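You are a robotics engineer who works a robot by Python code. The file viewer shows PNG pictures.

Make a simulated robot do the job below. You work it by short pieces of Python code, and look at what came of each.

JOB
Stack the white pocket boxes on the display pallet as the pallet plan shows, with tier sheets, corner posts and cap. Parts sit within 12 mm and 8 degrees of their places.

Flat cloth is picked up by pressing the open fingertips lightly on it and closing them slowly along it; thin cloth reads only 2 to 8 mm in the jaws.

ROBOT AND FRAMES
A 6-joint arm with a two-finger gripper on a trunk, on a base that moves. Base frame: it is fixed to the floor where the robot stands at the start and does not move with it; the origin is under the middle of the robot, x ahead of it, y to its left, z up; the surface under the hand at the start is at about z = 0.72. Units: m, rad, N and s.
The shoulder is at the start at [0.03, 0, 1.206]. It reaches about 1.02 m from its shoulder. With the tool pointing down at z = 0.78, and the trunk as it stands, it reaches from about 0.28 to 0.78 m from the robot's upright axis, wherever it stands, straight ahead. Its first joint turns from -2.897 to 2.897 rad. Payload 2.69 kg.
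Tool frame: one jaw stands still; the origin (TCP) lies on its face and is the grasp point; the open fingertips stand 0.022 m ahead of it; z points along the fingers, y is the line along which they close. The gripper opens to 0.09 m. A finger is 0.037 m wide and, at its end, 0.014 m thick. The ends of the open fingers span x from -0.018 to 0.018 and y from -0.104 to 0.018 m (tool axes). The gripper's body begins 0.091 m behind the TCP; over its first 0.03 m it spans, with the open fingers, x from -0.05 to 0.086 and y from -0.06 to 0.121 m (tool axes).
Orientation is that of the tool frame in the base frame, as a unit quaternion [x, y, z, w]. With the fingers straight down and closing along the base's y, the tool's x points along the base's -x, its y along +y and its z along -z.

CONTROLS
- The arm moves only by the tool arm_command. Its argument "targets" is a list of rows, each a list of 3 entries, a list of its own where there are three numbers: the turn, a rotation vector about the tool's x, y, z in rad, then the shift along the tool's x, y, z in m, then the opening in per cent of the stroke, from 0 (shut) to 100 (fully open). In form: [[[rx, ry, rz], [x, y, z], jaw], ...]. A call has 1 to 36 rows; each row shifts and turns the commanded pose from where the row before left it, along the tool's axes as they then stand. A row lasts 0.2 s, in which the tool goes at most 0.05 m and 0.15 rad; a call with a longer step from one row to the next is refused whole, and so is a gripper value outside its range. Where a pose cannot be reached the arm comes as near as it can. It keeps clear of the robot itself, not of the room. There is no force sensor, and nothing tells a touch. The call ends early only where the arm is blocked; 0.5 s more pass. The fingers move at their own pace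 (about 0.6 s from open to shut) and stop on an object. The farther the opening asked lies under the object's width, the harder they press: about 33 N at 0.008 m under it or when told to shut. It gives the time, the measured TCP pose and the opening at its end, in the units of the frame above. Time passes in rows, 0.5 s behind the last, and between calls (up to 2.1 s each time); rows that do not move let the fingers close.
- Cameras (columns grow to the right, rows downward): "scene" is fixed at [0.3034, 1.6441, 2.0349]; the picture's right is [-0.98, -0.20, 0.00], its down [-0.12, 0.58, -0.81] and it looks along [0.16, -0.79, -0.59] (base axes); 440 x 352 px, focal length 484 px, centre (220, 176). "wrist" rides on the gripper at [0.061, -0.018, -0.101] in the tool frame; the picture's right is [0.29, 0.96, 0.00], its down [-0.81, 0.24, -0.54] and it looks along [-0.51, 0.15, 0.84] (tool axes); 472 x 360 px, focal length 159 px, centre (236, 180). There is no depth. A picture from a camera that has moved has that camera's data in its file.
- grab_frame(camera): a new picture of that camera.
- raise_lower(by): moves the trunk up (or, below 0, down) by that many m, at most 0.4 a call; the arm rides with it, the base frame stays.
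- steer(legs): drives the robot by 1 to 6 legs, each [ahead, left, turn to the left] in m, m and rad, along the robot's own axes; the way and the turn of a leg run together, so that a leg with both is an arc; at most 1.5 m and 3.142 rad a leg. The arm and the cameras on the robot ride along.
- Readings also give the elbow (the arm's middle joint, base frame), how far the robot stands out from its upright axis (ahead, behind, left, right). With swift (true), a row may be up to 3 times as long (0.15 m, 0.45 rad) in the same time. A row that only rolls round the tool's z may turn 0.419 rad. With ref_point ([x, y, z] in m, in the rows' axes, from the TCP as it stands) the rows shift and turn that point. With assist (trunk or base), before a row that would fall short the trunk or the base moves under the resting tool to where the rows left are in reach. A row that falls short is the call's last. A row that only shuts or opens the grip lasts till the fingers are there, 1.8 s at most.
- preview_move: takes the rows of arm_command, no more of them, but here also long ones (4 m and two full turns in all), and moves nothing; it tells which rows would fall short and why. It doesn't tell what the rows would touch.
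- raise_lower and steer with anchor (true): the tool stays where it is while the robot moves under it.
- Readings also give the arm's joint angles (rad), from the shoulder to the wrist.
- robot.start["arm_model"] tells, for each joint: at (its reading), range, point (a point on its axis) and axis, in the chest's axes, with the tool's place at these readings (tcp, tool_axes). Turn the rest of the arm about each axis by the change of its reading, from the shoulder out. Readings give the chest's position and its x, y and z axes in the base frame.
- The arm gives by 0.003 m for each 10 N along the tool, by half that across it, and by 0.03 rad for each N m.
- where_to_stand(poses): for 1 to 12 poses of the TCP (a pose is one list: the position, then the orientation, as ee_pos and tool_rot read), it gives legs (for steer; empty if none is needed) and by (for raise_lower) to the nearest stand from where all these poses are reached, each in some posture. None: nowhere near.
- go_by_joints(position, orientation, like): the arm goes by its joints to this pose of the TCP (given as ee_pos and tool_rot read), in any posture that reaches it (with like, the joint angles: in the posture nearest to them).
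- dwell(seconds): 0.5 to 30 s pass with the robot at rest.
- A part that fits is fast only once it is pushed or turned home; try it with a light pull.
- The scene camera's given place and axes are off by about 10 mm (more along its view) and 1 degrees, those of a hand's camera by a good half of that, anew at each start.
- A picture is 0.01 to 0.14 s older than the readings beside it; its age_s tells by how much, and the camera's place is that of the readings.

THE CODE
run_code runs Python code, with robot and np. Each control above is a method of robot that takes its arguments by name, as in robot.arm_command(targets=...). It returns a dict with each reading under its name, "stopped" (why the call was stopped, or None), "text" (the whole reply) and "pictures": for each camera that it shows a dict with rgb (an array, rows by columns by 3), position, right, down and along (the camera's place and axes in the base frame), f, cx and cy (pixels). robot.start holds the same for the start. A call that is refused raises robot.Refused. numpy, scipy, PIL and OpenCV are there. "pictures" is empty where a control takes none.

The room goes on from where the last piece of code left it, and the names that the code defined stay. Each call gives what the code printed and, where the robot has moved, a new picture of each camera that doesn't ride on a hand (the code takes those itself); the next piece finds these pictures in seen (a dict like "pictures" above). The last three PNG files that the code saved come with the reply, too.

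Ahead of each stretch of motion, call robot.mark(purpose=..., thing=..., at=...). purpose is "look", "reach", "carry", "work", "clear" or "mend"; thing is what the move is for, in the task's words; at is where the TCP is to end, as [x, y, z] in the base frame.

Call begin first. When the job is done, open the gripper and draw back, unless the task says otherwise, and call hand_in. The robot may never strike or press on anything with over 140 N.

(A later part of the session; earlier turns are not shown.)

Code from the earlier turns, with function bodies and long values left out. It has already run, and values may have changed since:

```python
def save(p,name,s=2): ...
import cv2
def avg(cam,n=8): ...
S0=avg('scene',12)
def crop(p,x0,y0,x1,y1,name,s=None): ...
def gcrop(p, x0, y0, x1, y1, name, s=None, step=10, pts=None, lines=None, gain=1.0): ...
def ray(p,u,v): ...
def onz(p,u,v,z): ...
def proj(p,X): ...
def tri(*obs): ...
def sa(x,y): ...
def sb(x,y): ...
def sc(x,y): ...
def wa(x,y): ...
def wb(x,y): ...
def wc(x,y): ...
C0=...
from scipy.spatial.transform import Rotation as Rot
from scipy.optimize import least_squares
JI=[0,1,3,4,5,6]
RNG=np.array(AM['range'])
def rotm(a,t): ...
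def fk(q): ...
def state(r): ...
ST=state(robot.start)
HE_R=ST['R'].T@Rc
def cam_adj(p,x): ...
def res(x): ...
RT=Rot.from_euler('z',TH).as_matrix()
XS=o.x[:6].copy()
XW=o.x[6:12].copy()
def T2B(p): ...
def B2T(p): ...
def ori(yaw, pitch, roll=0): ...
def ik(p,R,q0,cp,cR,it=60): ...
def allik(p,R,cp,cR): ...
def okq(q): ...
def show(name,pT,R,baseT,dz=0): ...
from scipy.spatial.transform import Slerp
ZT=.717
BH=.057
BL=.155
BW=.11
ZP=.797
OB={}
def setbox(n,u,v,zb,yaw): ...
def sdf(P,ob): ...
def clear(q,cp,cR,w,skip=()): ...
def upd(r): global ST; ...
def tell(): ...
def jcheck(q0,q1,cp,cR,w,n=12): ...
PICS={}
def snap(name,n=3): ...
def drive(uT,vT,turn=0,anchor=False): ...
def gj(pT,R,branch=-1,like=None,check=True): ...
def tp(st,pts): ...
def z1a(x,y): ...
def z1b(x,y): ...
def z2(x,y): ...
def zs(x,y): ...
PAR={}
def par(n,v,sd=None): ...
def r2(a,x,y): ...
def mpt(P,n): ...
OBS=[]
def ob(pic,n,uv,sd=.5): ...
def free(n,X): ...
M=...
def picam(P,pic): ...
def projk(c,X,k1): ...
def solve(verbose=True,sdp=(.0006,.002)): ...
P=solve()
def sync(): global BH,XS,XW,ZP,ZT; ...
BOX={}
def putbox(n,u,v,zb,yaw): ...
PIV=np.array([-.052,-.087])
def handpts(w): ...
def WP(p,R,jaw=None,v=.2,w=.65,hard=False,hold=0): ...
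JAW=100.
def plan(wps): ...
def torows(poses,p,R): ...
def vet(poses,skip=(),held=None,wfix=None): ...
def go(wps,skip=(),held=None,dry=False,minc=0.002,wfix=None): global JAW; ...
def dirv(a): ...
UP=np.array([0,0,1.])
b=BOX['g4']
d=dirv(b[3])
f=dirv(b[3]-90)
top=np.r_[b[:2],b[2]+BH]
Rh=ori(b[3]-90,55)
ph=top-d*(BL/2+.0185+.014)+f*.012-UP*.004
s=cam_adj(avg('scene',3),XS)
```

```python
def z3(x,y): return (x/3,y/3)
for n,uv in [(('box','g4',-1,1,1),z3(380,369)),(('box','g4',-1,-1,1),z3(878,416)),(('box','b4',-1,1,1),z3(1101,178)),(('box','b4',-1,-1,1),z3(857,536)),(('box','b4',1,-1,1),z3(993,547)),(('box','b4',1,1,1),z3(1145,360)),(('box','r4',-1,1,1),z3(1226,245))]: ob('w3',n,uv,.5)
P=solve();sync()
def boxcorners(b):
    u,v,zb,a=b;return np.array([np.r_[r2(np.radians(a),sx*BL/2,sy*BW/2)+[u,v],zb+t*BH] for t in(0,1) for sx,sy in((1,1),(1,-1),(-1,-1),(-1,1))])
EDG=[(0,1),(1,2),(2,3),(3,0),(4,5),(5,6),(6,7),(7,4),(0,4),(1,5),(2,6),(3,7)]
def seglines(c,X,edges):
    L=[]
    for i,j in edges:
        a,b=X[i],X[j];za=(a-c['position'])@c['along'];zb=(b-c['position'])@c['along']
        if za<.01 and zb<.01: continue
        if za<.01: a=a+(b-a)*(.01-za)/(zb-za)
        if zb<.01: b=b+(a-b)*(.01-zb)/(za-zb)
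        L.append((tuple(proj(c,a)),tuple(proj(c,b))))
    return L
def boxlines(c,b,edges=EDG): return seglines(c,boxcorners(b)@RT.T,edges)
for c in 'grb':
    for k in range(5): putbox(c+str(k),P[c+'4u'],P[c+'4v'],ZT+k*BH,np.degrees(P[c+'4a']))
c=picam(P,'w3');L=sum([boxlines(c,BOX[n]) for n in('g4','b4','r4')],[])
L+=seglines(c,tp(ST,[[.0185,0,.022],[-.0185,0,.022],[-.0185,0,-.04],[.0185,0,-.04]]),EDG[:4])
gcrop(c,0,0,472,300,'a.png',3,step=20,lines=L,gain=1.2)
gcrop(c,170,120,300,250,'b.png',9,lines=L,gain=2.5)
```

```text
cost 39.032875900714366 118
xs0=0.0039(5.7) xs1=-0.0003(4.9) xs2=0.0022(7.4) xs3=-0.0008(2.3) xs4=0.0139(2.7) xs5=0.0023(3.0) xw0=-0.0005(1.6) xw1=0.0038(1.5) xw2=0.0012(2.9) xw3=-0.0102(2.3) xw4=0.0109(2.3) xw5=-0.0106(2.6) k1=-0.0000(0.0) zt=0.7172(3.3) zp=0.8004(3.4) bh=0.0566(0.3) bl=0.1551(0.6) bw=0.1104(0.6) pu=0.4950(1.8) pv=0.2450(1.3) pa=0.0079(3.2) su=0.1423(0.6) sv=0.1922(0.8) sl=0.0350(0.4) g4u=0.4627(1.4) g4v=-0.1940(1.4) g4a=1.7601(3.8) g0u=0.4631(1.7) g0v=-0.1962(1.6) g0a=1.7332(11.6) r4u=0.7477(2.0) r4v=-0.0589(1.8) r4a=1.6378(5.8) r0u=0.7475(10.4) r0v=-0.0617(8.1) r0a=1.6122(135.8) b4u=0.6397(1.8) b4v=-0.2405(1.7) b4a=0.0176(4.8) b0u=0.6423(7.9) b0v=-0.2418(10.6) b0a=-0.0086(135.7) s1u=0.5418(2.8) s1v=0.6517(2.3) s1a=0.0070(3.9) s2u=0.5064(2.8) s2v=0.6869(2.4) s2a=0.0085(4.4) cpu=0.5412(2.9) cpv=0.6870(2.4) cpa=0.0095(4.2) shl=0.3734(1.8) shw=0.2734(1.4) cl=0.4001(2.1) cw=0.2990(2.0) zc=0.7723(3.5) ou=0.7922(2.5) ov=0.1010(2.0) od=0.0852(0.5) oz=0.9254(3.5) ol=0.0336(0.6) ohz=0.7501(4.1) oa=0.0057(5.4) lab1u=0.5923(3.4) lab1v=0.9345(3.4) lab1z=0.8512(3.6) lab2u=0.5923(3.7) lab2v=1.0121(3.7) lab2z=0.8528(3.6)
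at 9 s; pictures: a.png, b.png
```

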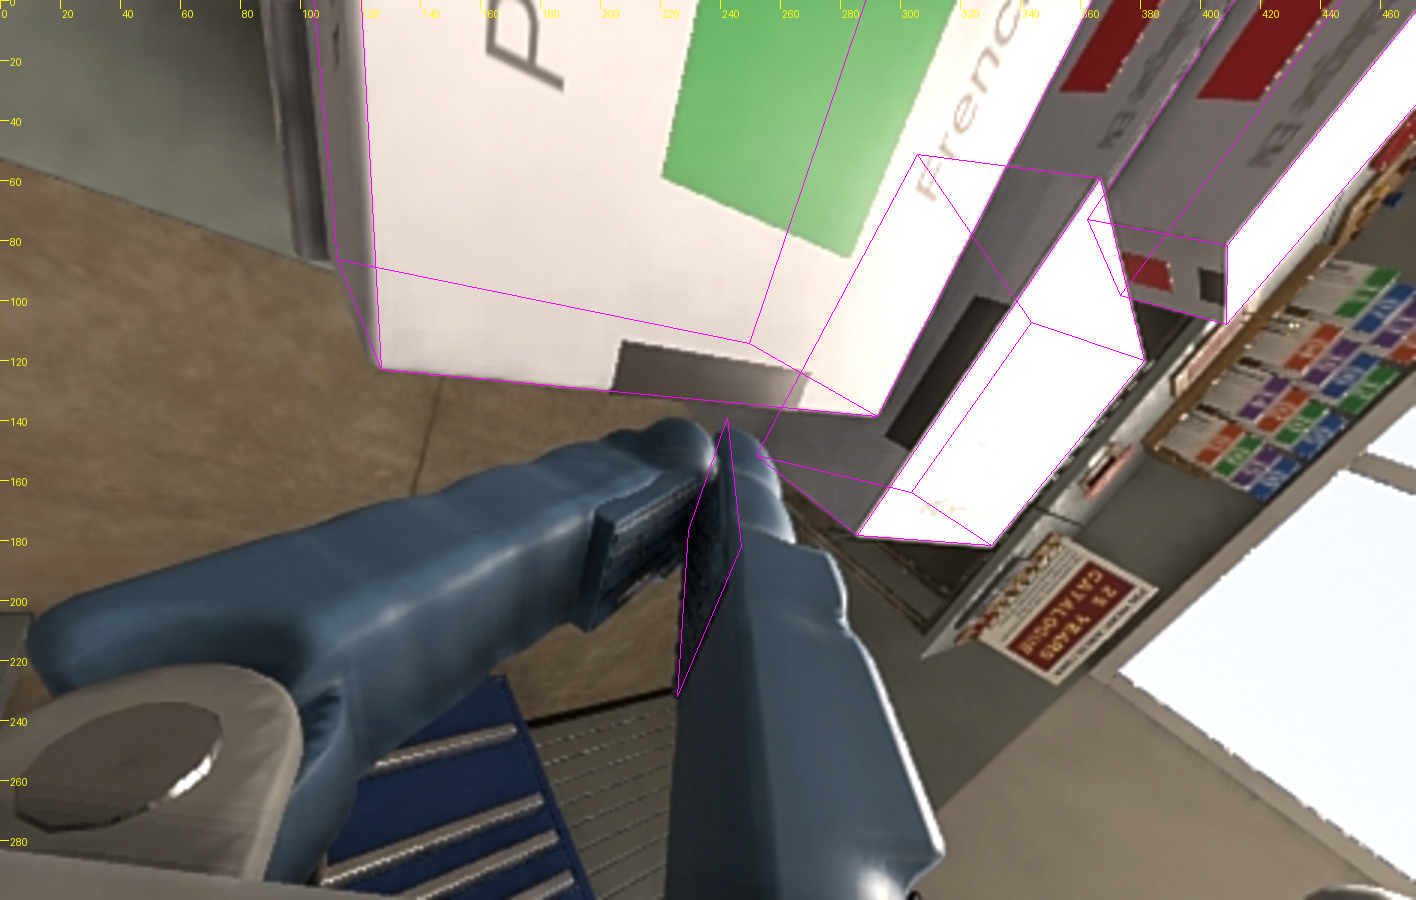

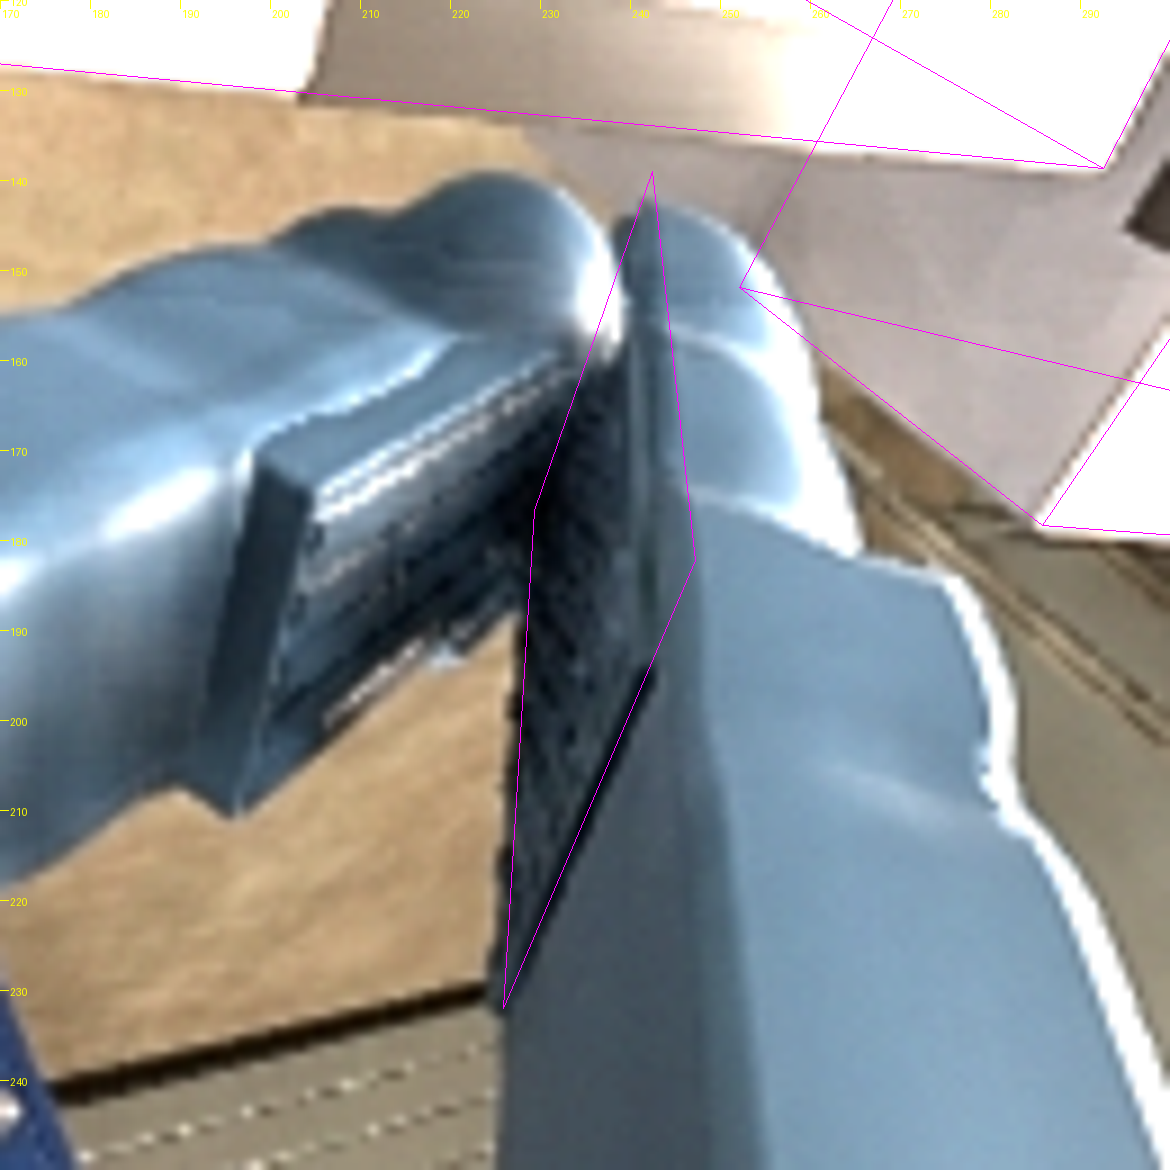

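```python
b=BOX['g4'].copy();d=dirv(b[3]);f=dirv(b[3]-90);top=np.r_[b[:2],b[2]+BH]
pe=top-d*(BL/2+.0175-.045)+f*.011-UP*.005
robot.mark(purpose='work',thing='top green FR pocket box: slide out to overhang',at=T2B(pe).tolist())
go([WP(pe,Rh,0,v=.06)],skip=('g4',))
c=cam_adj(snap('w4'),XW)
b2=b.copy();b2[:2]+=d[:2]*.045
gcrop(c,0,0,472,300,'a.png',3,step=20,lines=boxlines(c,b2)+boxlines(c,BOX['g3'],EDG[4:8]),gain=1.1)
s=cam_adj(avg('scene',3),XS);gcrop(s,235,75,325,180,'b.png',11,lines=boxlines(s,b2,EDG[4:8]))
```

```text
rows 6 max dq 0.04 limit margin 0.42 end q [ 1.31  0.67  0.    1.96 -1.99 -0.64  2.45] near [(0.03, 'g3', 'mov', 4), (0.045, 'b4', 'fix', 0), (0.066, 'b3', 'fix', 0), (0.087, 'g2', 'mov', 2)] 
err mm [ 0.3 -0.9  0.6] deg 0.11 t 10.2 T [ 0.4833 -0.2419  0.9956] yaw 10.6 pitch 55.1 roll -0.1 w 0.0005 q [ 1.31  0.67  0.    1.96 -2.   -0.64  2.46] base [0.0795 0.1658] 0.002 cz 1.2056
at 10 s; pictures: scene, a.png, b.png
```

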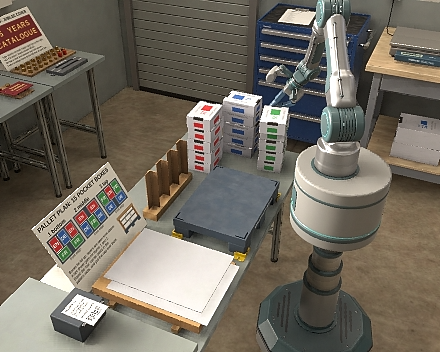

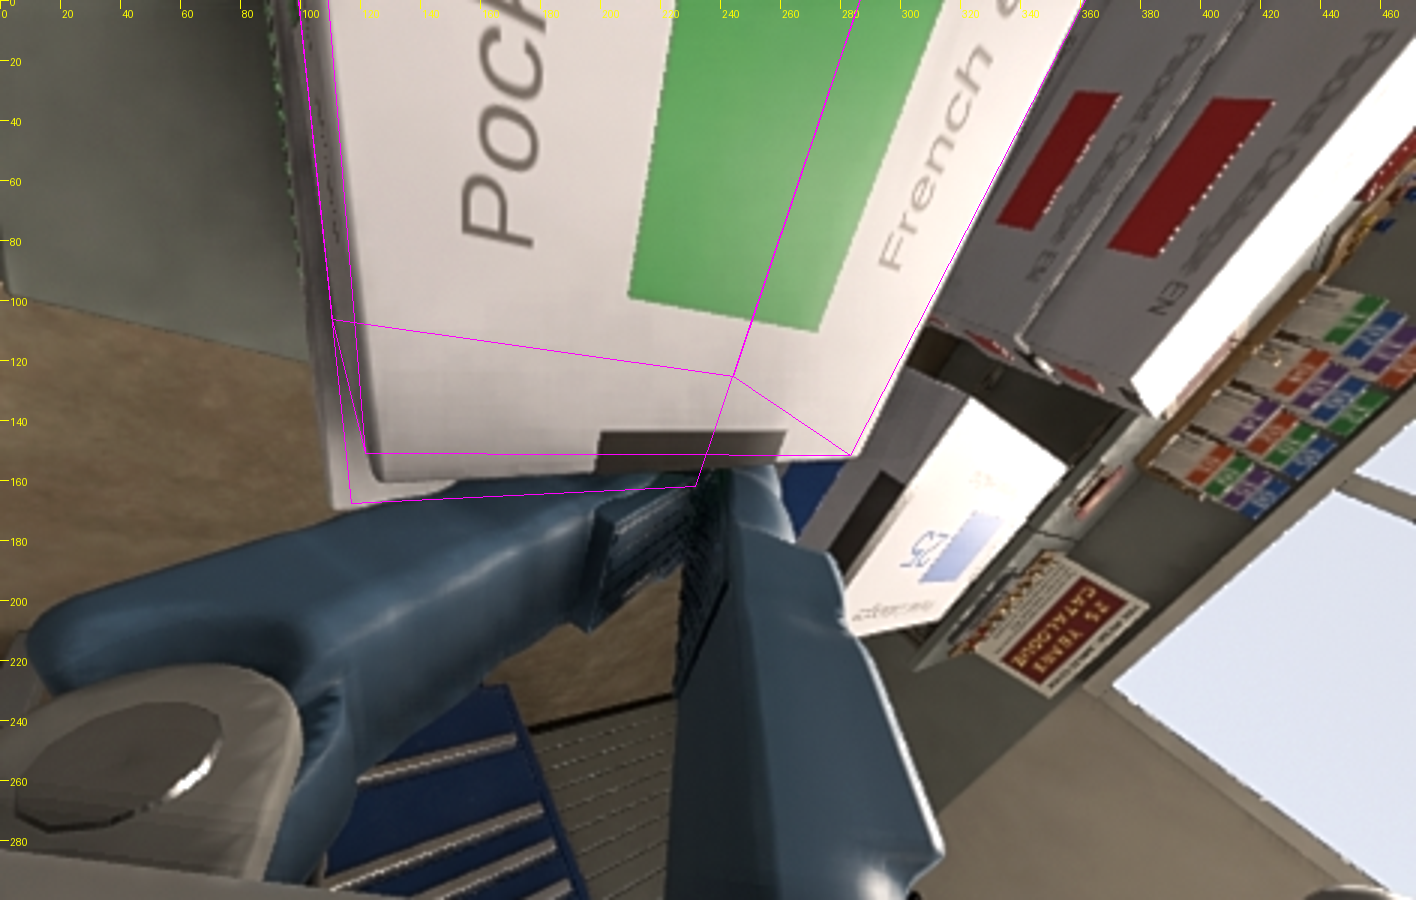

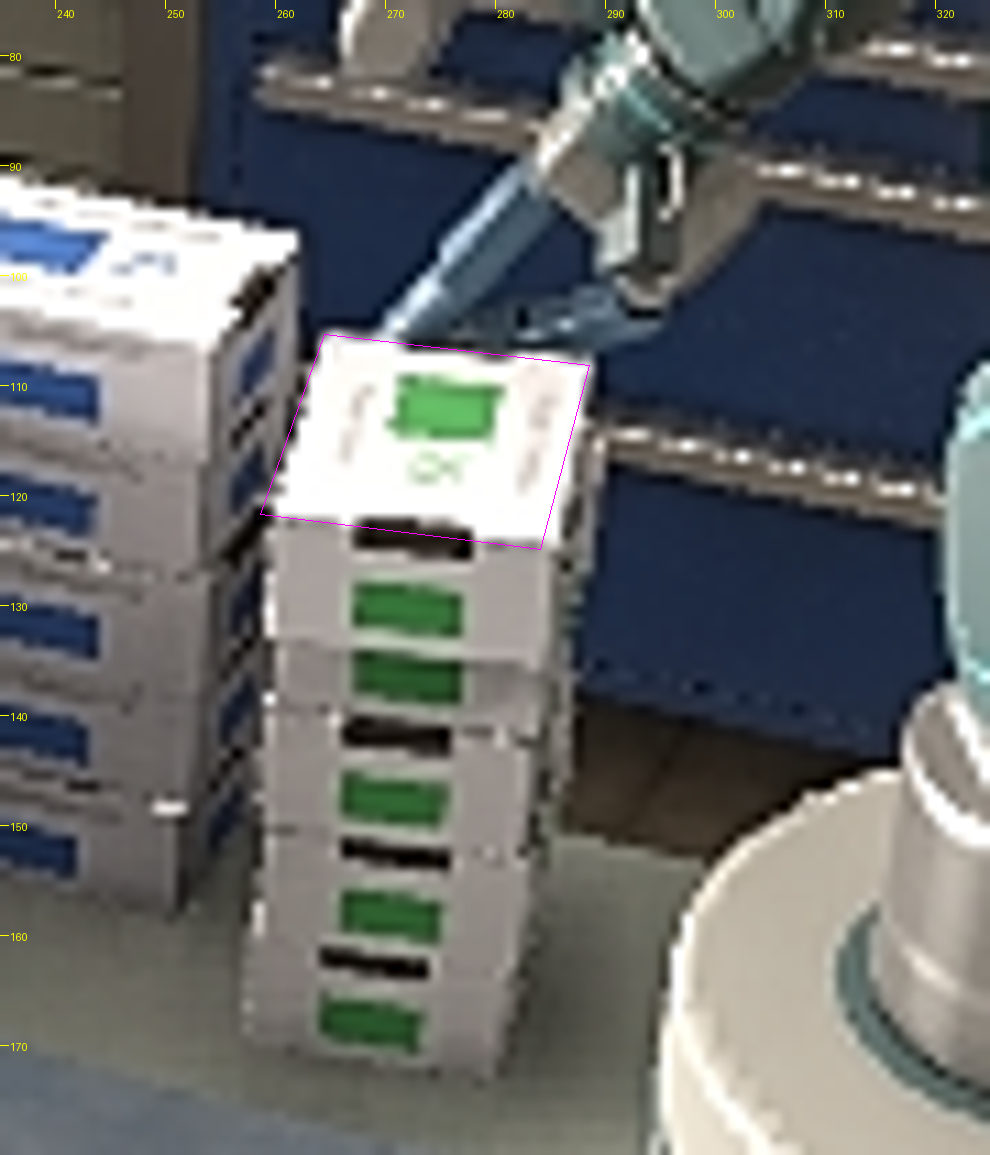

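```python
from scipy.ndimage import map_coordinates, gaussian_filter, binary_dilation
c2=picam(P,'w2');b0=np.array([P['g4u'],P['g4v']]);a0=P['g4a']
def tolocal(c,uv,z,b0,a0): return r2(-a0,*(B2T(onz(c,*uv,z))[:2]-b0))
for xy in [(515,677),(646,643),(650,766),(533,808),(477,435),(650,423)]: print(tolocal(c2,z2(*xy),ZT+5*BH,b0,a0))
def gmask(p):
    m=np.zeros((360,472),np.uint8)
    for poly in ([(0,282),(222,306),(222,230),(226,182),(238,141),(250,143),(260,160),(266,179),(280,184),(284,208),(316,284),(312,318),(345,326),(362,359),(0,359)],[(370,359),(376,320),(430,293),(471,293),(471,359)],[(0,238),(35,222),(80,218),(102,232),(110,290),(0,290)]):
        cv2.fillPoly(m,[np.array(poly,np.int32)],1)
    a=gaussian_filter(p['rgb'].astype(float),(1,1,0));R,G,B=a[...,0],a[...,1],a[...,2]
    blue=(B>R*1.18+2)&(G>R*1.08)&(B<G*1.45)
    n,lab=cv2.connectedComponents(blue.astype(np.uint8))
    seed=np.unique(lab[200:222,20:75]);seed=seed[seed>0]
    mv=np.isin(lab,seed);mv[:,245:]=False;mv[:90]=False
    return binary_dilation((m>0)|mv,iterations=3)
def occluded(c,XT,skip):
    o=B2T(c['position']);occ=np.zeros(len(XT),bool)
    for n,(cc,h,yaw) in OB.items():
        if n in skip or n in('table','table2','sign','posts','cap','pallet'): continue
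        Rz=Rot.from_euler('z',yaw,degrees=True).as_matrix();a=(o-cc)@Rz;d=(XT-o)@Rz
        with np.errstate(divide='ignore',invalid='ignore'):
            t1=(-(h-.001)-a)/d;t2=((h-.001)-a)/d
        tn=np.minimum(t1,t2).max(1);tf=np.maximum(t1,t2).min(1)
        occ|=(tn<tf)&(tn<.98)&(tf>0)
    return occ
def boxsamples(L=None,W=None,H=None,tab=True,step=.004):
    L=L or BL;W=W or BW;H=H or BH;S=[]
    # (point, tangent, outward, normal a, normal b, kind)
    for s in(-1,1):
        for x in np.arange(-L/2+.005,L/2-.004,step):
            S.append(([x,s*W/2,H],[1,0,0],[0,s,0],[0,0,1],[0,s,0],0));S.append(([x,s*W/2,0],[1,0,0],[0,0,-1],[0,s,0],[0,s,0],1))
        for y in np.arange(-W/2+.005,W/2-.004,step):
            if not(tab and abs(y)<.026): S.append(([s*L/2,y,H],[0,1,0],[s,0,0],[0,0,1],[s,0,0],0))
            S.append(([s*L/2,y,0],[0,1,0],[0,0,-1],[s,0,0],[s,0,0],1))
        for t in(-1,1):
            for z in np.arange(.005,H-.004,step): S.append(([s*L/2,t*W/2,z],[0,0,1],[s,t,0],[s,0,0],[0,t,0],2))
    return [np.array([s[i] for s in S],float) for i in range(6)]
BS=boxsamples()
def edgefit(cams,posef,x0,sd,samples=None,skip=(),radii=(9,5,3,2),occ=True,kinds=(0,1,2),thr=5):
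    # posef(x)->(R,t) in base frame, per camera index
    Pm,Tm,Om,Na,Nb,K=samples or BS;x=np.array(x0,float);x0=x.copy();sd=np.array(sd,float);pre=[]
    for c in cams:
        g=gaussian_filter(c['rgb'].astype(float),(.6,.6,0));pre.append((g,gmask(c) if c['f']<200 else np.zeros(g.shape[:2],bool)))
    for rad in radii:
        meas=[]
        for ci,(c,(g,m)) in enumerate(zip(cams,pre)):
            R,t=posef(x,ci);X=Pm@R.T+t;V=c['position']-X;V/=np.linalg.norm(V,axis=1)[:,None]
            fa=((Na@R.T)*V).sum(1)>.06;fb=((Nb@R.T)*V).sum(1)>.06
            ok=(fa|fb)&((X-c['position'])@c['along']>.02)&np.isin(K,kinds)
            uv=proj(c,X);Hh,Ww=m.shape;ok&=(uv[:,0]>3)&(uv[:,0]<Ww-3)&(uv[:,1]>3)&(uv[:,1]<Hh-3)
            if occ: ok&=~occluded(c,X@RT,skip)
            idx=np.where(ok)[0];idx=idx[~m[uv[idx,1].astype(int),uv[idx,0].astype(int)]]
            if not len(idx): continue
            tn=proj(c,X[idx]+Tm[idx]@R.T*.001)-uv[idx];tn/=np.linalg.norm(tn,axis=1)[:,None];nn=np.c_[-tn[:,1],tn[:,0]]
            nn*=np.sign(((proj(c,X[idx]+Om[idx]@R.T*.001)-uv[idx])*nn).sum(1)+1e-12)[:,None]
            rr=rad if c['f']<200 else min(rad,3);s=np.arange(-rr-.5,rr+.51,.25);prof=0
            for k in(-1,0,1):
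                Q=uv[idx,None]+nn[:,None]*s[None,:,None]+tn[:,None]*k
                prof=prof+np.stack([map_coordinates(g[...,ch],[Q[...,1]-.5,Q[...,0]-.5],order=1,mode='nearest') for ch in range(3)],-1)/3
            gr=prof[:,4:]-prof[:,:-4];sm=s[2:-2];Q=uv[idx,None]+nn[:,None]*sm[None,:,None]
            mm=m[np.clip(Q[...,1].astype(int),0,Hh-1),np.clip(Q[...,0].astype(int),0,Ww-1)]
            mag=np.sqrt((gr**2).mean(-1));lid=(K[idx]==0)&fa[idx];mag[lid]=np.maximum(-gr[lid].mean(-1),0);mag[mm]=0
            sc_=np.sqrt(mag)*np.exp(-.5*(sm/(rr*.9))**2);pk=np.zeros_like(mag,bool);pk[:,1:-1]=(mag[:,1:-1]>=mag[:,2:])&(mag[:,1:-1]>mag[:,:-2])&~mm[:,2:]&~mm[:,:-2];sc_[~pk]=0
            j=np.clip(sc_.argmax(1),1,len(sm)-2);ar=np.arange(len(idx));a,b_,cc=mag[ar,j-1],mag[ar,j],mag[ar,j+1]
            off=sm[j]+.25*np.clip(.5*(a-cc)/(a-2*b_+cc-1e-9),-1,1);good=(b_>thr)&(sc_[ar,j]>0)
            w=np.where(K[idx]==0,1,.6)*np.minimum(1,b_/15)
            meas.append((ci,idx[good],(uv[idx]+nn*off[:,None])[good],nn[good],w[good]))
        def f(x):
            r=[]
            for ci,idx,q,nn,w in meas:
                R,t=posef(x,ci);r.append(((proj(cams[ci],Pm[idx]@R.T+t)-q)*nn).sum(1)*w/.6)
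            return np.r_[np.concatenate(r),(x-x0)/sd]
        o=least_squares(f,x,loss='cauchy',f_scale=max(1,rad/2),x_scale=sd);x=o.x
    r=o.fun[:-len(x)];C=np.sqrt(np.diag(np.linalg.inv(o.jac.T@o.jac)))
    return x,dict(n=len(r),inl=int((np.abs(r)<1.5).sum()),med=round(float(np.median(np.abs(r))*.6),2),sd=C*3,meas=meas)
def fitbox(n,cams,sd=(.01,.01,.0005,5),upd_=True,**kw):
    b=BOX[n]
    def posef(x,ci): return RT@Rot.from_euler('z',x[3],degrees=True).as_matrix(),T2B(x[:3])
    x,info=edgefit(cams,posef,b,sd,skip=(n,),**kw)
    print(n,np.round(x,4),'change',np.round((x-b)*[1000,1000,1000,1],1),info['inl'],'/',info['n'],'med',info['med'],'sd',np.round(info['sd']*[1000,1000,1000,1],1))
    if upd_: putbox(n,*x)
    return x,info
putbox('g4',*b2)
x,info=fitbox('g4',[c],radii=(14,8,4,2))
gcrop(c,0,0,472,300,'a.png',3,step=20,lines=boxlines(c,BOX['g4']),pts=np.vstack([m[2] for m in info['meas']]))
```

```text
[0.0026 0.0223]
[ 0.0031 -0.0192]
[-0.0475 -0.0196]
[-0.0478  0.0229]
[0.0693 0.0227]
[ 0.0693 -0.022 ]
g4 [  0.4533  -0.152    0.9446 103.0875] change [-1.  -2.2  1.2  2.2] 40 / 40 med 0.11 sd [0.5 0.9 0.4 0.7]
at 10 s; pictures: a.png
```

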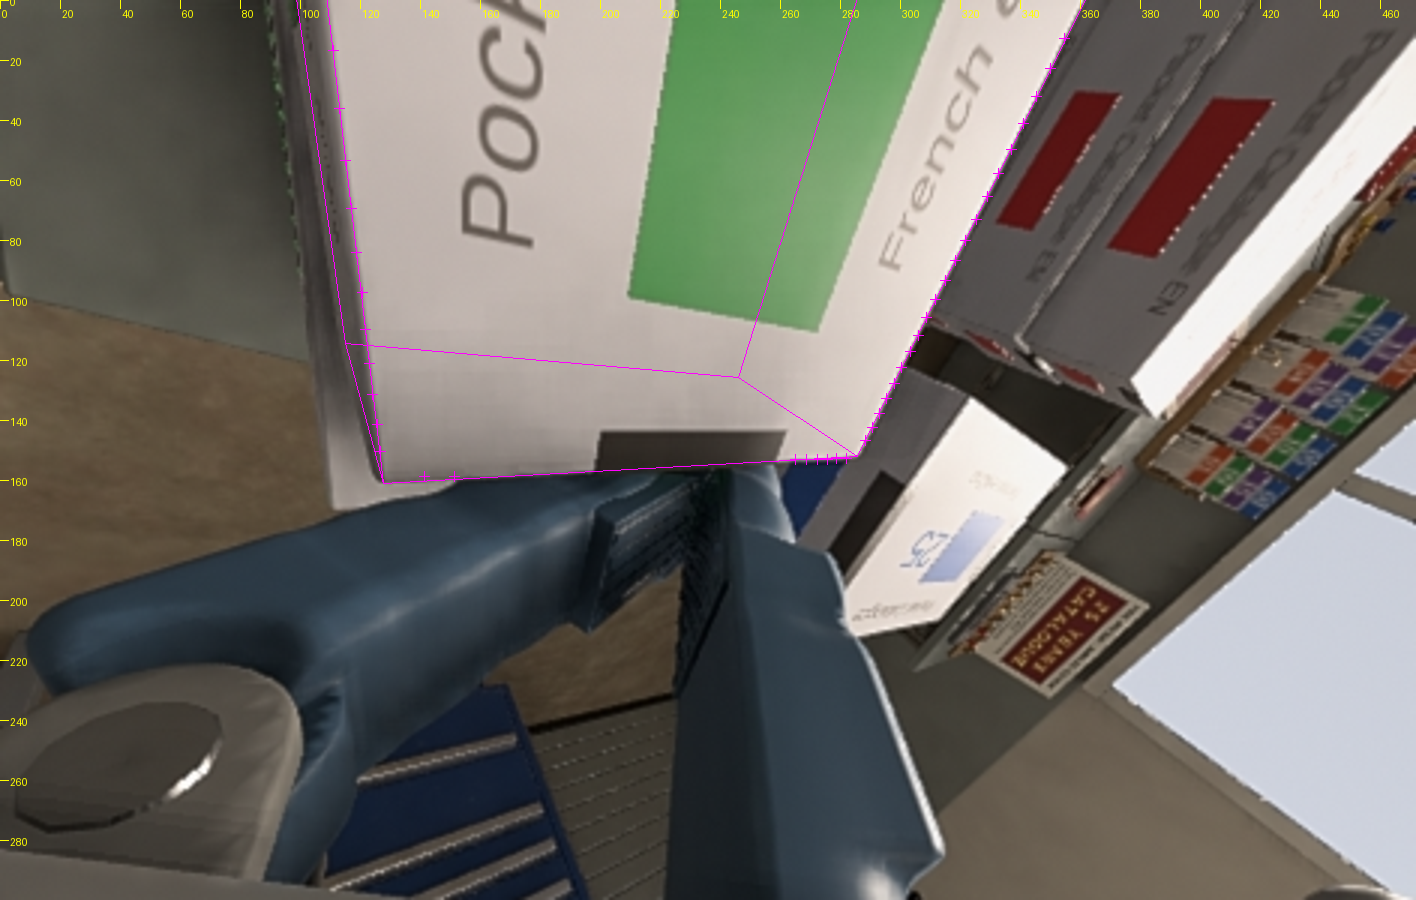

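```python
def qat(pT,R,q0=None,branch=-1):
    if q0 is not None: 
        q,e=ik(T2B(pT),R,q0,ST['cp'],ST['cR']); assert e<1e-3,('unreachable',e); return q
    s=[q for q in allik(T2B(pT),R,ST['cp'],ST['cR']) if q[5]*branch>0]; assert s,'unreachable'; return s[0]
def swing(p0,R0,p1,R1,lift=0,jaw=None,n=10,v=.22,w=.68,jf=None,skew=1):
    qa=qat(p0,R0);qb=qat(p1,R1);out=[]
    for s in np.linspace(0,1,n+1)[1:]:
        t,R,_,_=fk(qa+(qb-qa)*s);p=B2T(ST['cp']+ST['cR']@t)+UP*lift*np.sin(np.pi*s**skew)
        out.append(WP(p,ST['cR']@R,jf(s) if jf else jaw,v=v,w=w))
    out[-1]['p']=T2B(p1);out[-1]['R']=R1
    return out
def grasp_pose(n,side,zf,off=0,pitch=0,dz=0):
    # side: yaw of the tool (deg, table frame) roughly; snaps to the box face
    b=BOX[n];k=np.round((side-b[3])/90);yaw=b[3]+90*k;half=BL/2 if k%2==0 else BW/2
    d=dirv(yaw);p=np.r_[b[:2],b[2]+BH+dz]-d*(half+zf)+dirv(yaw+90)*off
    return p,ori(yaw,pitch),yaw,half
pg,Rg,yaw,half=grasp_pose('g4',-80,-.012,dz=.008)
pre=pg-dirv(yaw)*.06
here=B2T(ST['p']);p0=here+UP*.05-d*.004
wps=[WP(here-d*.004+UP*.015,Rh,0,v=.12),WP(p0,Rh,0)]+swing(p0,Rh,pre,Rg,lift=.05,jf=lambda s:float(np.clip((s-.6)/.35,0,1)*100))
poses=go(wps,dry=True)
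for p_,R_,j in poses: print(B2T(p_),round(j))
print(robot.preview_move(targets=torows(poses,ST['p'],ST['R']))['text'])
```

```text
rows 22 max dq 0.23 limit margin 0.09 end q [ 0.13  1.06  0.    2.48  1.46 -1.62  1.97] near [(-0.0, 'g4', 'mov', 0), (0.014, 'r4', 'mov', 13), (0.035, 'b4', 'mov', 3), (0.043, 'self', 'wrist', 21), (0.045, 'g3', 'mov', 0)] 
[ 0.4836 -0.2439  1.0097] 0
[ 0.491  -0.2395  1.0358] 0
[ 0.5136 -0.2187  1.0504] 0
[ 0.5451 -0.1899  1.0555] 0
[ 0.5761 -0.1618  1.062 ] 0
[ 0.6063 -0.1345  1.0696] 0
[ 0.6335 -0.1106  1.0758] 0
[ 0.6563 -0.0907  1.0798] 0
[ 0.6744 -0.0745  1.0802] 0
[ 0.685  -0.063   1.0756] 0
[ 0.6889 -0.055   1.0666] 0
[ 0.6836 -0.0505  1.0537] 0
[ 0.6696 -0.0486  1.0384] 3
[ 0.6499 -0.0477  1.0236] 14
[ 0.6248 -0.0475  1.0106] 30
[ 0.5963 -0.0472  1.0005] 44
[ 0.5658 -0.0464  0.9941] 58
[ 0.5341 -0.0447  0.9917] 71
[ 0.5022 -0.0421  0.9926] 83
[ 0.4711 -0.0377  0.9977] 91
[ 0.4403 -0.0324  1.0053] 97
[ 0.4249 -0.0298  1.0091] 100
every row is in reach
at 10 s; pictures: scene
```

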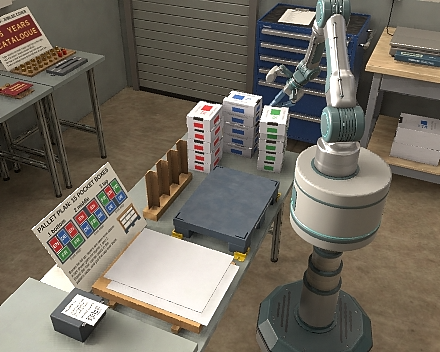

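```python
def swing(p0,R0,p1,R1,lift=0,jaw=None,n=10,v=.22,w=.68,jf=None,skew=1,beta=1):
    qa=qat(p0,R0);qb=qat(p1,R1);out=[];p0=np.array(p0,float);p1=np.array(p1,float)
    for s in np.linspace(0,1,n+1)[1:]:
        t,R,_,_=fk(qa+(qb-qa)*s);p=beta*B2T(ST['cp']+ST['cR']@t)+(1-beta)*(p0+(p1-p0)*s)+UP*lift*np.sin(np.pi*s**skew)
        out.append(WP(p,ST['cR']@R,jf(s) if jf else jaw,v=v,w=w))
    out[-1]['p']=T2B(p1);out[-1]['R']=R1
    return out
pre=pg-dirv(yaw)*.05
for beta,lift,skew in((.3,.03,1),(.5,.03,1),(.5,.045,1.3),(.6,.04,1.3)):
    wps=[WP(here-d*.004+UP*.015,Rh,0,v=.12),WP(p0,Rh,0)]+swing(p0,Rh,pre,Rg,lift=lift,beta=beta,skew=skew,jf=lambda s:float(np.clip((s-.65)/.3,0,1)*100))
    poses=plan(wps);vet(poses[2:])
```

```text
rows 20 max dq 0.25 limit margin -0.10 end q [ 0.17  1.06  0.    2.48  1.43 -1.63  1.96] near [(-0.012, 'g4', 'mov', 14), (0.017, 'self', 'wrist', 14), (0.037, 'g3', 'mov', 13), (0.047, 'b4', 'fix', 4), (0.067, 'g2', 'mov', 16)] BAD [(10, [1.01, 0.7, 0.0, 2.6, -0.36, -1.41, 2.16], np.float64(0.0)), (11, [0.89, 0.73, 0.0, 2.64, -0.11, -1.49, 2.14], np.float64(0.0)), (12, [0.76, 0.76, 0.0, 2.66, 0.14, -1.55, 2.15], np.float64(0.0))]
rows 20 max dq 0.23 limit margin -0.02 end q [ 0.17  1.06  0.    2.48  1.43 -1.63  1.96] near [(-0.005, 'g4', 'fix', 15), (0.036, 'b4', 'mov', 3), (0.036, 'g3', 'mov', 14), (0.037, 'self', 'wrist', 15), (0.062, 'g2', 'mov', 15)] BAD [(12, [0.67, 0.78, 0.0, 2.58, 0.23, -1.48, 2.16], np.float64(0.0)), (13, [0.57, 0.82, 0.0, 2.59, 0.45, -1.52, 2.15], np.float64(0.0)), (14, [0.47, 0.86, 0.0, 2.58, 0.66, -1.54, 2.13], np.float64(0.0))]
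rows 20 max dq 0.23 limit margin -0.04 end q [ 0.17  1.06  0.    2.48  1.43 -1.63  1.96] near [(-0.003, 'g4', 'mov', 15), (0.036, 'b4', 'mov', 3), (0.038, 'self', 'wrist', 15), (0.042, 'g3', 'mov', 14), (0.067, 'g2', 'mov', 16)] BAD [(11, [0.77, 0.69, 0.0, 2.58, -0.0, -1.39, 2.17], np.float64(0.0)), (12, [0.67, 0.72, 0.0, 2.6, 0.23, -1.44, 2.15], np.float64(0.0)), (13, [0.57, 0.76, 0.0, 2.61, 0.45, -1.49, 2.13], np.float64(0.0))]
rows 20 max dq 0.23 limit margin 0.00 end q [ 0.17  1.06  0.    2.48  1.43 -1.63  1.96] near [(-0.001, 'g4', 'fix', 15), (0.033, 'b4', 'mov', 2), (0.042, 'g3', 'mov', 15), (0.044, 'self', 'wrist', 18), (0.064, 'g2', 'mov', 15)]
at 10 s; pictures: none, as the robot has not moved
```

```python
import time
_HP={}
def hp(w):
    k=round(w,3)
    if k not in _HP: _HP[k]=handpts(k)[0]
    return _HP[k]
def dists(q,w,held,obs):
    cp,cR=ST['cp'],ST['cR'];t,R,pts,_=fk(q);t=cp+cR@t;R=cR@R;pts=cp+pts@cR.T
    H=hp(w) if held is None else np.vstack([hp(w),held]);wc_=pts[4]
    ex=np.vstack([wc_,wc_+R[:,2]*.04,wc_+R[:,2]*.08,pts[3]+(wc_-pts[3])*np.linspace(0,1,5)[:,None],pts[2]]);rad=np.r_[np.zeros(len(H)),.058,.045,.045,[.048]*5,.07]
    Pn=np.vstack([H@R.T+t,ex]);C,Hs,Rs=obs
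    L=np.einsum('onj,ojk->onk',(Pn@RT)[None]-C[:,None],Rs);d=np.abs(L)-Hs[:,None]
    D=(np.linalg.norm(np.maximum(d,0),axis=2)+np.minimum(d.max(2),0)-rad).min(1)
    L=Pn-cp;dr=np.hypot(L[:,0],L[:,1])-.19;dz=np.abs(L[:,2]+.27)-.12
    ds=(np.hypot(np.maximum(dr,0),np.maximum(dz,0))+np.minimum(np.maximum(dr,dz),0)-rad).min()
    return t,R,np.r_[D,ds]
def fly(p0,R0,p1,R1,j0=None,j1=None,jwin=(0,1),held=None,skip=(),cl=.025,v=.23,w=.7,n=18,qa=None,qb=None,wfix=None):
    qa=qat(p0,R0,ST['q']) if qa is None and np.linalg.norm(np.array(p0)-B2T(ST['p']))<.15 else (qat(p0,R0) if qa is None else qa)
    qb=qat(p1,R1) if qb is None else qb
    j0=JAW if j0 is None else j0;j1=j0 if j1 is None else j1
    S=np.linspace(0,1,n+1);J=j0+(j1-j0)*np.clip((S-jwin[0])/(jwin[1]-jwin[0]),0,1);Wd=J*.0009 if wfix is None else np.full(n+1,wfix)
    on=[k for k in OB if k not in skip];obs=(np.array([OB[k][0] for k in on]),np.array([OB[k][1] for k in on]),np.array([Rot.from_euler('z',OB[k][2],degrees=True).as_matrix() for k in on]))
    d0=dists(qa,Wd[0],held,obs)[2];d1=dists(qb,Wd[-1],held,obs)[2]
    need=np.minimum(cl,np.minimum(d0[None]+S[:,None]*.12,d1[None]+(1-S[:,None])*.12))
    Bs=np.stack([np.sin(k*np.pi*S) for k in(1,2,3)],1)
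    def path(x):
        Q=qa+(qb-qa)*S[:,None];Q[:,JI]+=Bs@x.reshape(3,6);return Q
    def f(x):
        Q=path(x);o=[dists(q,w_,held,obs) for q,w_ in zip(Q,Wd)];T=np.array([a[0] for a in o]);Rr=np.array([a[1] for a in o]);D=np.array([a[2] for a in o])
        lim=np.maximum(.07-np.minimum(Q-RNG[:,0],RNG[:,1]-Q)[:,JI],0);lim[[0,-1]]=0
        return np.r_[np.diff(T,axis=0).ravel()*3,np.diff(Rr,axis=0).ravel()*.45,np.diff(Q,axis=0).ravel()*.25,np.maximum(need-D,0).ravel()*40,lim.ravel()*8]
    best=None
    for lift in(.04,.12):
        qm=(qa+qb)/2;t,R,_,_=fk(qm);q2,_=ik(ST['cp']+ST['cR']@t+UP*lift,ST['cR']@R,qm,ST['cp'],ST['cR']);x0=np.zeros(18);x0[:6]=np.clip((q2-qm)[JI],-.5,.5)
        o=least_squares(f,x0,max_nfev=14,diff_step=None,ftol=1e-3)
        if best is None or o.cost<best.cost: best=o
        viol=np.maximum(need-np.array([dists(q,w_,held,obs)[2] for q,w_ in zip(path(best.x),Wd)]),0).max()
        if viol<.005: break
    out=[]
    for q,j in list(zip(path(best.x),J))[1:]:
        t,R,_,_=fk(q);out.append(dict(p=ST['cp']+ST['cR']@t,R=ST['cR']@R,jaw=float(j),v=v,w=w,hard=False,hold=0))
    out[-1]['p']=T2B(p1);out[-1]['R']=R1;print('fly viol %.3f'%viol,end='; ')
    return out
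t0=time.time()
p0=here-d*.004+UP*.02
wps=[WP(p0,Rh,0,v=.12)]+fly(p0,Rh,pre,Rg,0,100,(.6,.97))
poses=plan(wps);vet(poses[1:]);print(time.time()-t0)
for p_,R_,j in poses: print(B2T(p_),round(j))
```

```text
fly viol 0.001; rows 18 max dq 0.28 limit margin 0.07 end q [ 0.17  1.06  0.    2.48  1.43 -1.63  1.96] near [(0.003, 'g4', 'mov', 0), (0.024, 'b4', 'fix', 1), (0.03, 'r4', 'mov', 8), (0.044, 'self', 'wrist', 17), (0.06, 'g3', 'mov', 0)] 
2.987360954284668
[ 0.4856 -0.2429  1.0064] 0
[ 0.5063 -0.235   1.0252] 0
[ 0.542  -0.215   1.0402] 0
[ 0.5728 -0.1916  1.0506] 0
[ 0.5957 -0.1673  1.0524] 0
[ 0.6119 -0.1441  1.047 ] 0
[ 0.625  -0.1216  1.0384] 0
[ 0.6363 -0.099   1.0305] 0
[ 0.644  -0.0756  1.0256] 0
[ 0.6445 -0.0523  1.0237] 1
[ 0.6358 -0.0309  1.0241] 6
[ 0.6181 -0.0136  1.0255] 17
[ 0.5935 -0.002   1.027 ] 32
[0.5647 0.0027 1.0274] 46
[0.5341 0.0005 1.0261] 60
[ 0.5033 -0.0076  1.0229] 74
[ 0.4728 -0.0196  1.0178] 87
[ 0.4424 -0.0329  1.012 ] 97
[ 0.4272 -0.0395  1.0091] 100
at 10 s; pictures: none, as the robot has not moved
```

```python
robot.mark(purpose='reach',thing='top green FR pocket box',at=T2B(pg).tolist())
go(wps,minc=-.002)
c=cam_adj(snap('w5'),XW)
x,info=fitbox('g4',[c],sd=(.005,.005,.005,3),upd_=False);x3,i3=fitbox('g3',[c],sd=(.005,.005,.001,3))
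gcrop(c,0,0,472,300,'a.png',3,step=20,lines=boxlines(c,x)+boxlines(c,x3),pts=np.vstack([m[2] for m in info['meas']]))
s=cam_adj(avg('scene',3),XS);gcrop(s,215,60,325,190,'b.png',9)
```

```text
rows 19 max dq 0.28 limit margin 0.07 end q [ 0.17  1.06  0.    2.48  1.43 -1.63  1.96] near [(-0.001, 'g4', 'mov', 0), (0.024, 'b4', 'fix', 2), (0.03, 'r4', 'mov', 9), (0.042, 'g3', 'mov', 0), (0.044, 'self', 'wrist', 18)] 
err mm [1.5 2.2 1. ] deg 0.43 t 14.6 T [ 0.4286 -0.0374  1.0101] yaw -77.2 pitch -0.1 roll -0.3 w 0.0901 q [ 0.18  1.06  0.    2.48  1.42 -1.64  1.96] base [0.0795 0.1658] 0.002 cz 1.2058
g4 [ 0.4494 -0.1553  0.9444 98.7127] change [-3.9 -3.3 -0.2 -4.4] 61 / 63 med 0.35 sd [3.3 2.1 0.6 2.8]
g3 [ 0.4572 -0.1971  0.8877 97.5018] change [-5.6 -3.1  0.9 -3.3] 50 / 52 med 0.43 sd [2.9 3.8 2.2 2.6]
at 15 s; pictures: scene, a.png, b.png
```

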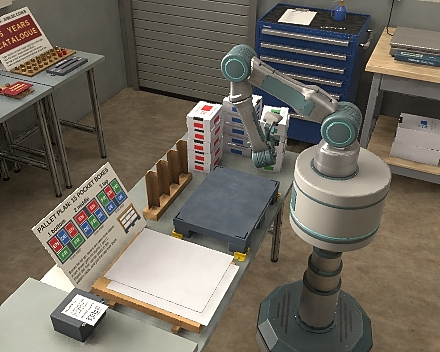

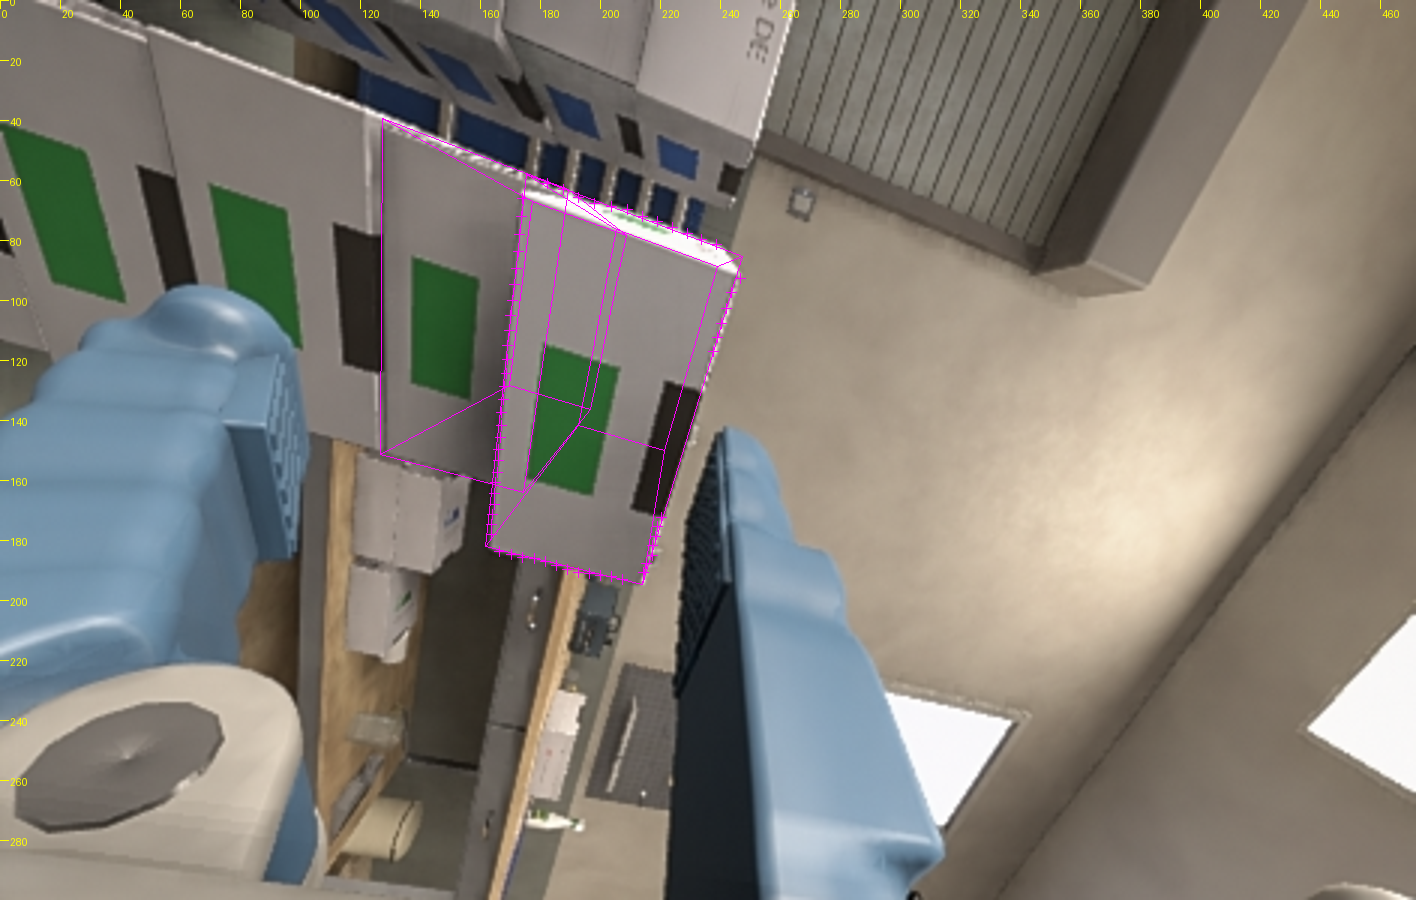

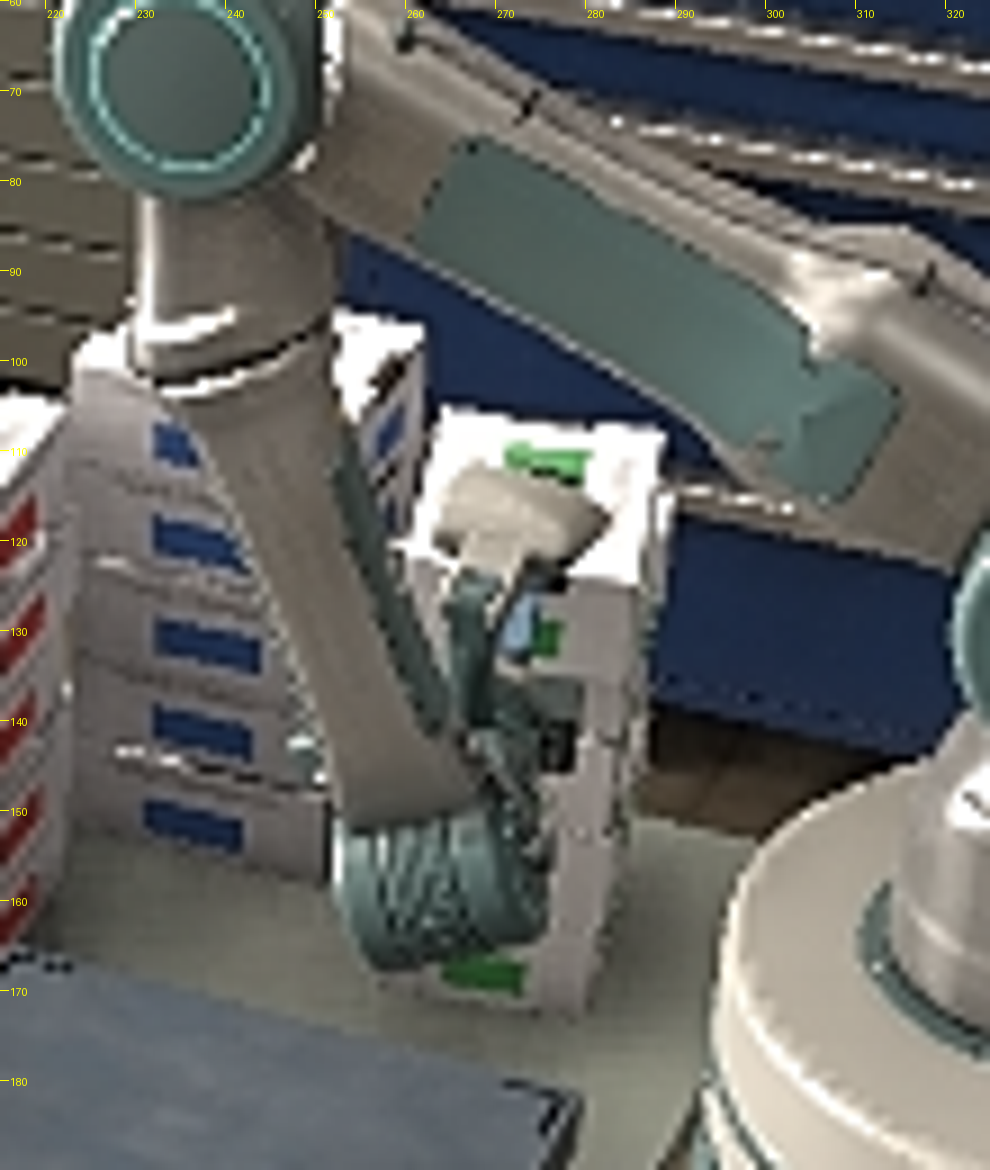

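```python
def onface(c,uv,b,axis,sgn):
    o,dd=ray(c,*uv);Rb=RT@Rot.from_euler('z',b[3],degrees=True).as_matrix();o=Rb.T@(o-T2B(b[:3]));dd=Rb.T@dd
    h=[BL/2,BW/2][axis]*sgn;return o+dd*(h-o[axis])/dd[axis]
for xy in[(543,343),(620,367),(591,496),(526,480),(666,381),(700,390),(660,516),(632,510)]: print(onface(c,z3(*xy),x,0,1))
print()
for xy in[(1080,240),(1120,252),(1063,403),(1031,393)]: print(onface(c2,z2(*xy),BOX['r4'],1,1))
print()
for xy in[(847,574),(934,578),(952,596),(865,594)]: print(onface(c2,z2(*xy),BOX['b4'],1,1))
print({k:np.round(RT.T@(np.array(p['position'])-p['st']['p'])*0+p['st']['R'].T@(np.array(p['position'])-p['st']['p']),4).tolist()+np.round(Rot.from_matrix(HE_R.T@p['st']['R'].T@np.array([p['right'],p['down'],p['along']]).T).as_rotvec(),4).tolist() for k,p in PICS.items() if k[0]=='w'})
```

```text
[ 0.0775 -0.0176  0.0094]
[ 0.0775 -0.0178  0.0317]
[0.0775 0.0252 0.0315]
[0.0775 0.0258 0.0102]
[ 0.0775 -0.018   0.0455]
[ 0.0775 -0.0186  0.056 ]
[0.0775 0.0257 0.0554]
[0.0775 0.0263 0.0457]

[0.0299 0.055  0.0104]
[0.0297 0.055  0.0318]
[-0.0296  0.055   0.0307]
[-0.0309  0.055   0.0118]

[-0.0254  0.055   0.0077]
[0.0302 0.055  0.0142]
[0.0223 0.055  0.0342]
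[-0.0325  0.055   0.0282]
{'w0': [0.0624, -0.0186, -0.1003, -0.0, 0.0, -0.0], 'w1': [0.061, -0.0198, -0.1016, -0.0001, 0.0006, 0.0012], 'w2': [0.0608, -0.0183, -0.102, 0.003, -0.001, 0.003], 'w3': [0.0601, -0.0181, -0.1001, 0.0021, 0.0, -0.0004], 'w4': [0.0604, -0.016, -0.101, -0.0002, -0.0001, -0.0016], 'w5': [0.0606, -0.0204, -0.1002, 0.0039, -0.001, 0.0032]}
at 15 s; pictures: none, as the robot has not moved
```

```python
ws=[k for k in PICS if k[0]=='w']
def camR(p): return np.array([p['right'],p['down'],p['along']]).T
HE_t=np.mean([PICS[k]['st']['R'].T@(PICS[k]['position']-PICS[k]['st']['p']) for k in ws],0)
HE_R=Rot.from_matrix([PICS[k]['st']['R'].T@camR(PICS[k]) for k in ws]).mean().as_matrix();print(HE_t,HE_R)
def camtcp(p):
    R=camR(p)@HE_R.T;return np.array(p['position'])-R@HE_t,R
for a,b_,tg,Rt in(('w2','w3',ph,Rh),('w3','w4',pe,Rh),('w4','w5',pre,Rg)):
    sa_=PICS[a]['st'];dl=sa_['R'].T@(T2B(tg)-sa_['p']);dR=sa_['R'].T@Rt
    pa,Ra=camtcp(PICS[a]);pb,Rb=camtcp(PICS[b_]);sb_=PICS[b_]['st']
    print('cam',(pa+Ra@dl-pb)*1000,Rot.from_matrix((Ra@dR).T@Rb).as_rotvec()*1000,'read',(T2B(tg)-sb_['p'])*1000,Rot.from_matrix(Rt.T@sb_['R']).as_rotvec()*1000)
for k in ws:
    s=PICS[k]['st'];t,R,_,_=fk(s['q']);t=s['cp']+s['cR']@t;R=s['cR']@R;pc,Rc=camtcp(PICS[k])
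    print(k,'fk-read',np.round((t-s['p'])*1000,1),'fk-cam',np.round((t-pc)*1000,1),np.round(Rot.from_matrix(R@s['R'].T).as_rotvec()*1000,1),np.round(Rot.from_matrix(R@Rc.T).as_rotvec()*1000,1))
```

```text
[ 0.0609 -0.0185 -0.1008] [[ 0.2884 -0.8081 -0.5135]
 [ 0.9575  0.2439  0.154 ]
 [ 0.0008 -0.5361  0.8441]]
cam [-1.8312 -0.0778  1.8493] [-4.5429  2.2601 -1.767 ] read [-0.4542 -1.4322  1.017 ] [-5.6891  3.6666  1.3069]
cam [-1.2779  0.9262 -2.7062] [ 1.8504 -2.9532 -1.1002] read [-0.0832  0.9373 -0.6251] [ 1.7912 -0.5395 -0.1005]
cam [-0.102  -1.6636  2.1214] [ 1.4973 -3.0889 -2.4866] read [-1.9562 -1.7599 -0.9617] [-1.4477 -4.818  -5.6448]
w0 fk-read [-3.6  0.4  3.1] fk-cam [-2.2  0.4  3.6] [ 0.3 -3.7  0. ] [ 0.2 -2.2 -0.9]
w1 fk-read [-1.3 -2.5  2.5] fk-cam [-1.3 -1.3  1.7] [ 1.6 -3.4 -0.1] [ 0.3 -2.2 -0.2]
w2 fk-read [-0.3  0.4  1.2] fk-cam [0.3 0.2 0.3] [ 0.4 -1.9  2.1] [-2.2 -1.3  2.5]
w3 fk-read [-1.3  0.3  1.3] fk-cam [-2.1  1.1  1.8] [ 1.2 -2.8  1.1] [ 1.5 -3.4 -0.2]
w4 fk-read [-0.4 -0.   2.4] fk-cam [-2.3  0.8  0.7] [-1.1 -1.4  1.7] [ 1.7 -2.2  0.9]
w5 fk-read [-2.5 -1.   0.3] fk-cam [-2.4 -0.1  2.4] [ 0.1 -2.3  1.9] [ 0.   0.  -0.6]
at 15 s; pictures: none, as the robot has not moved
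```

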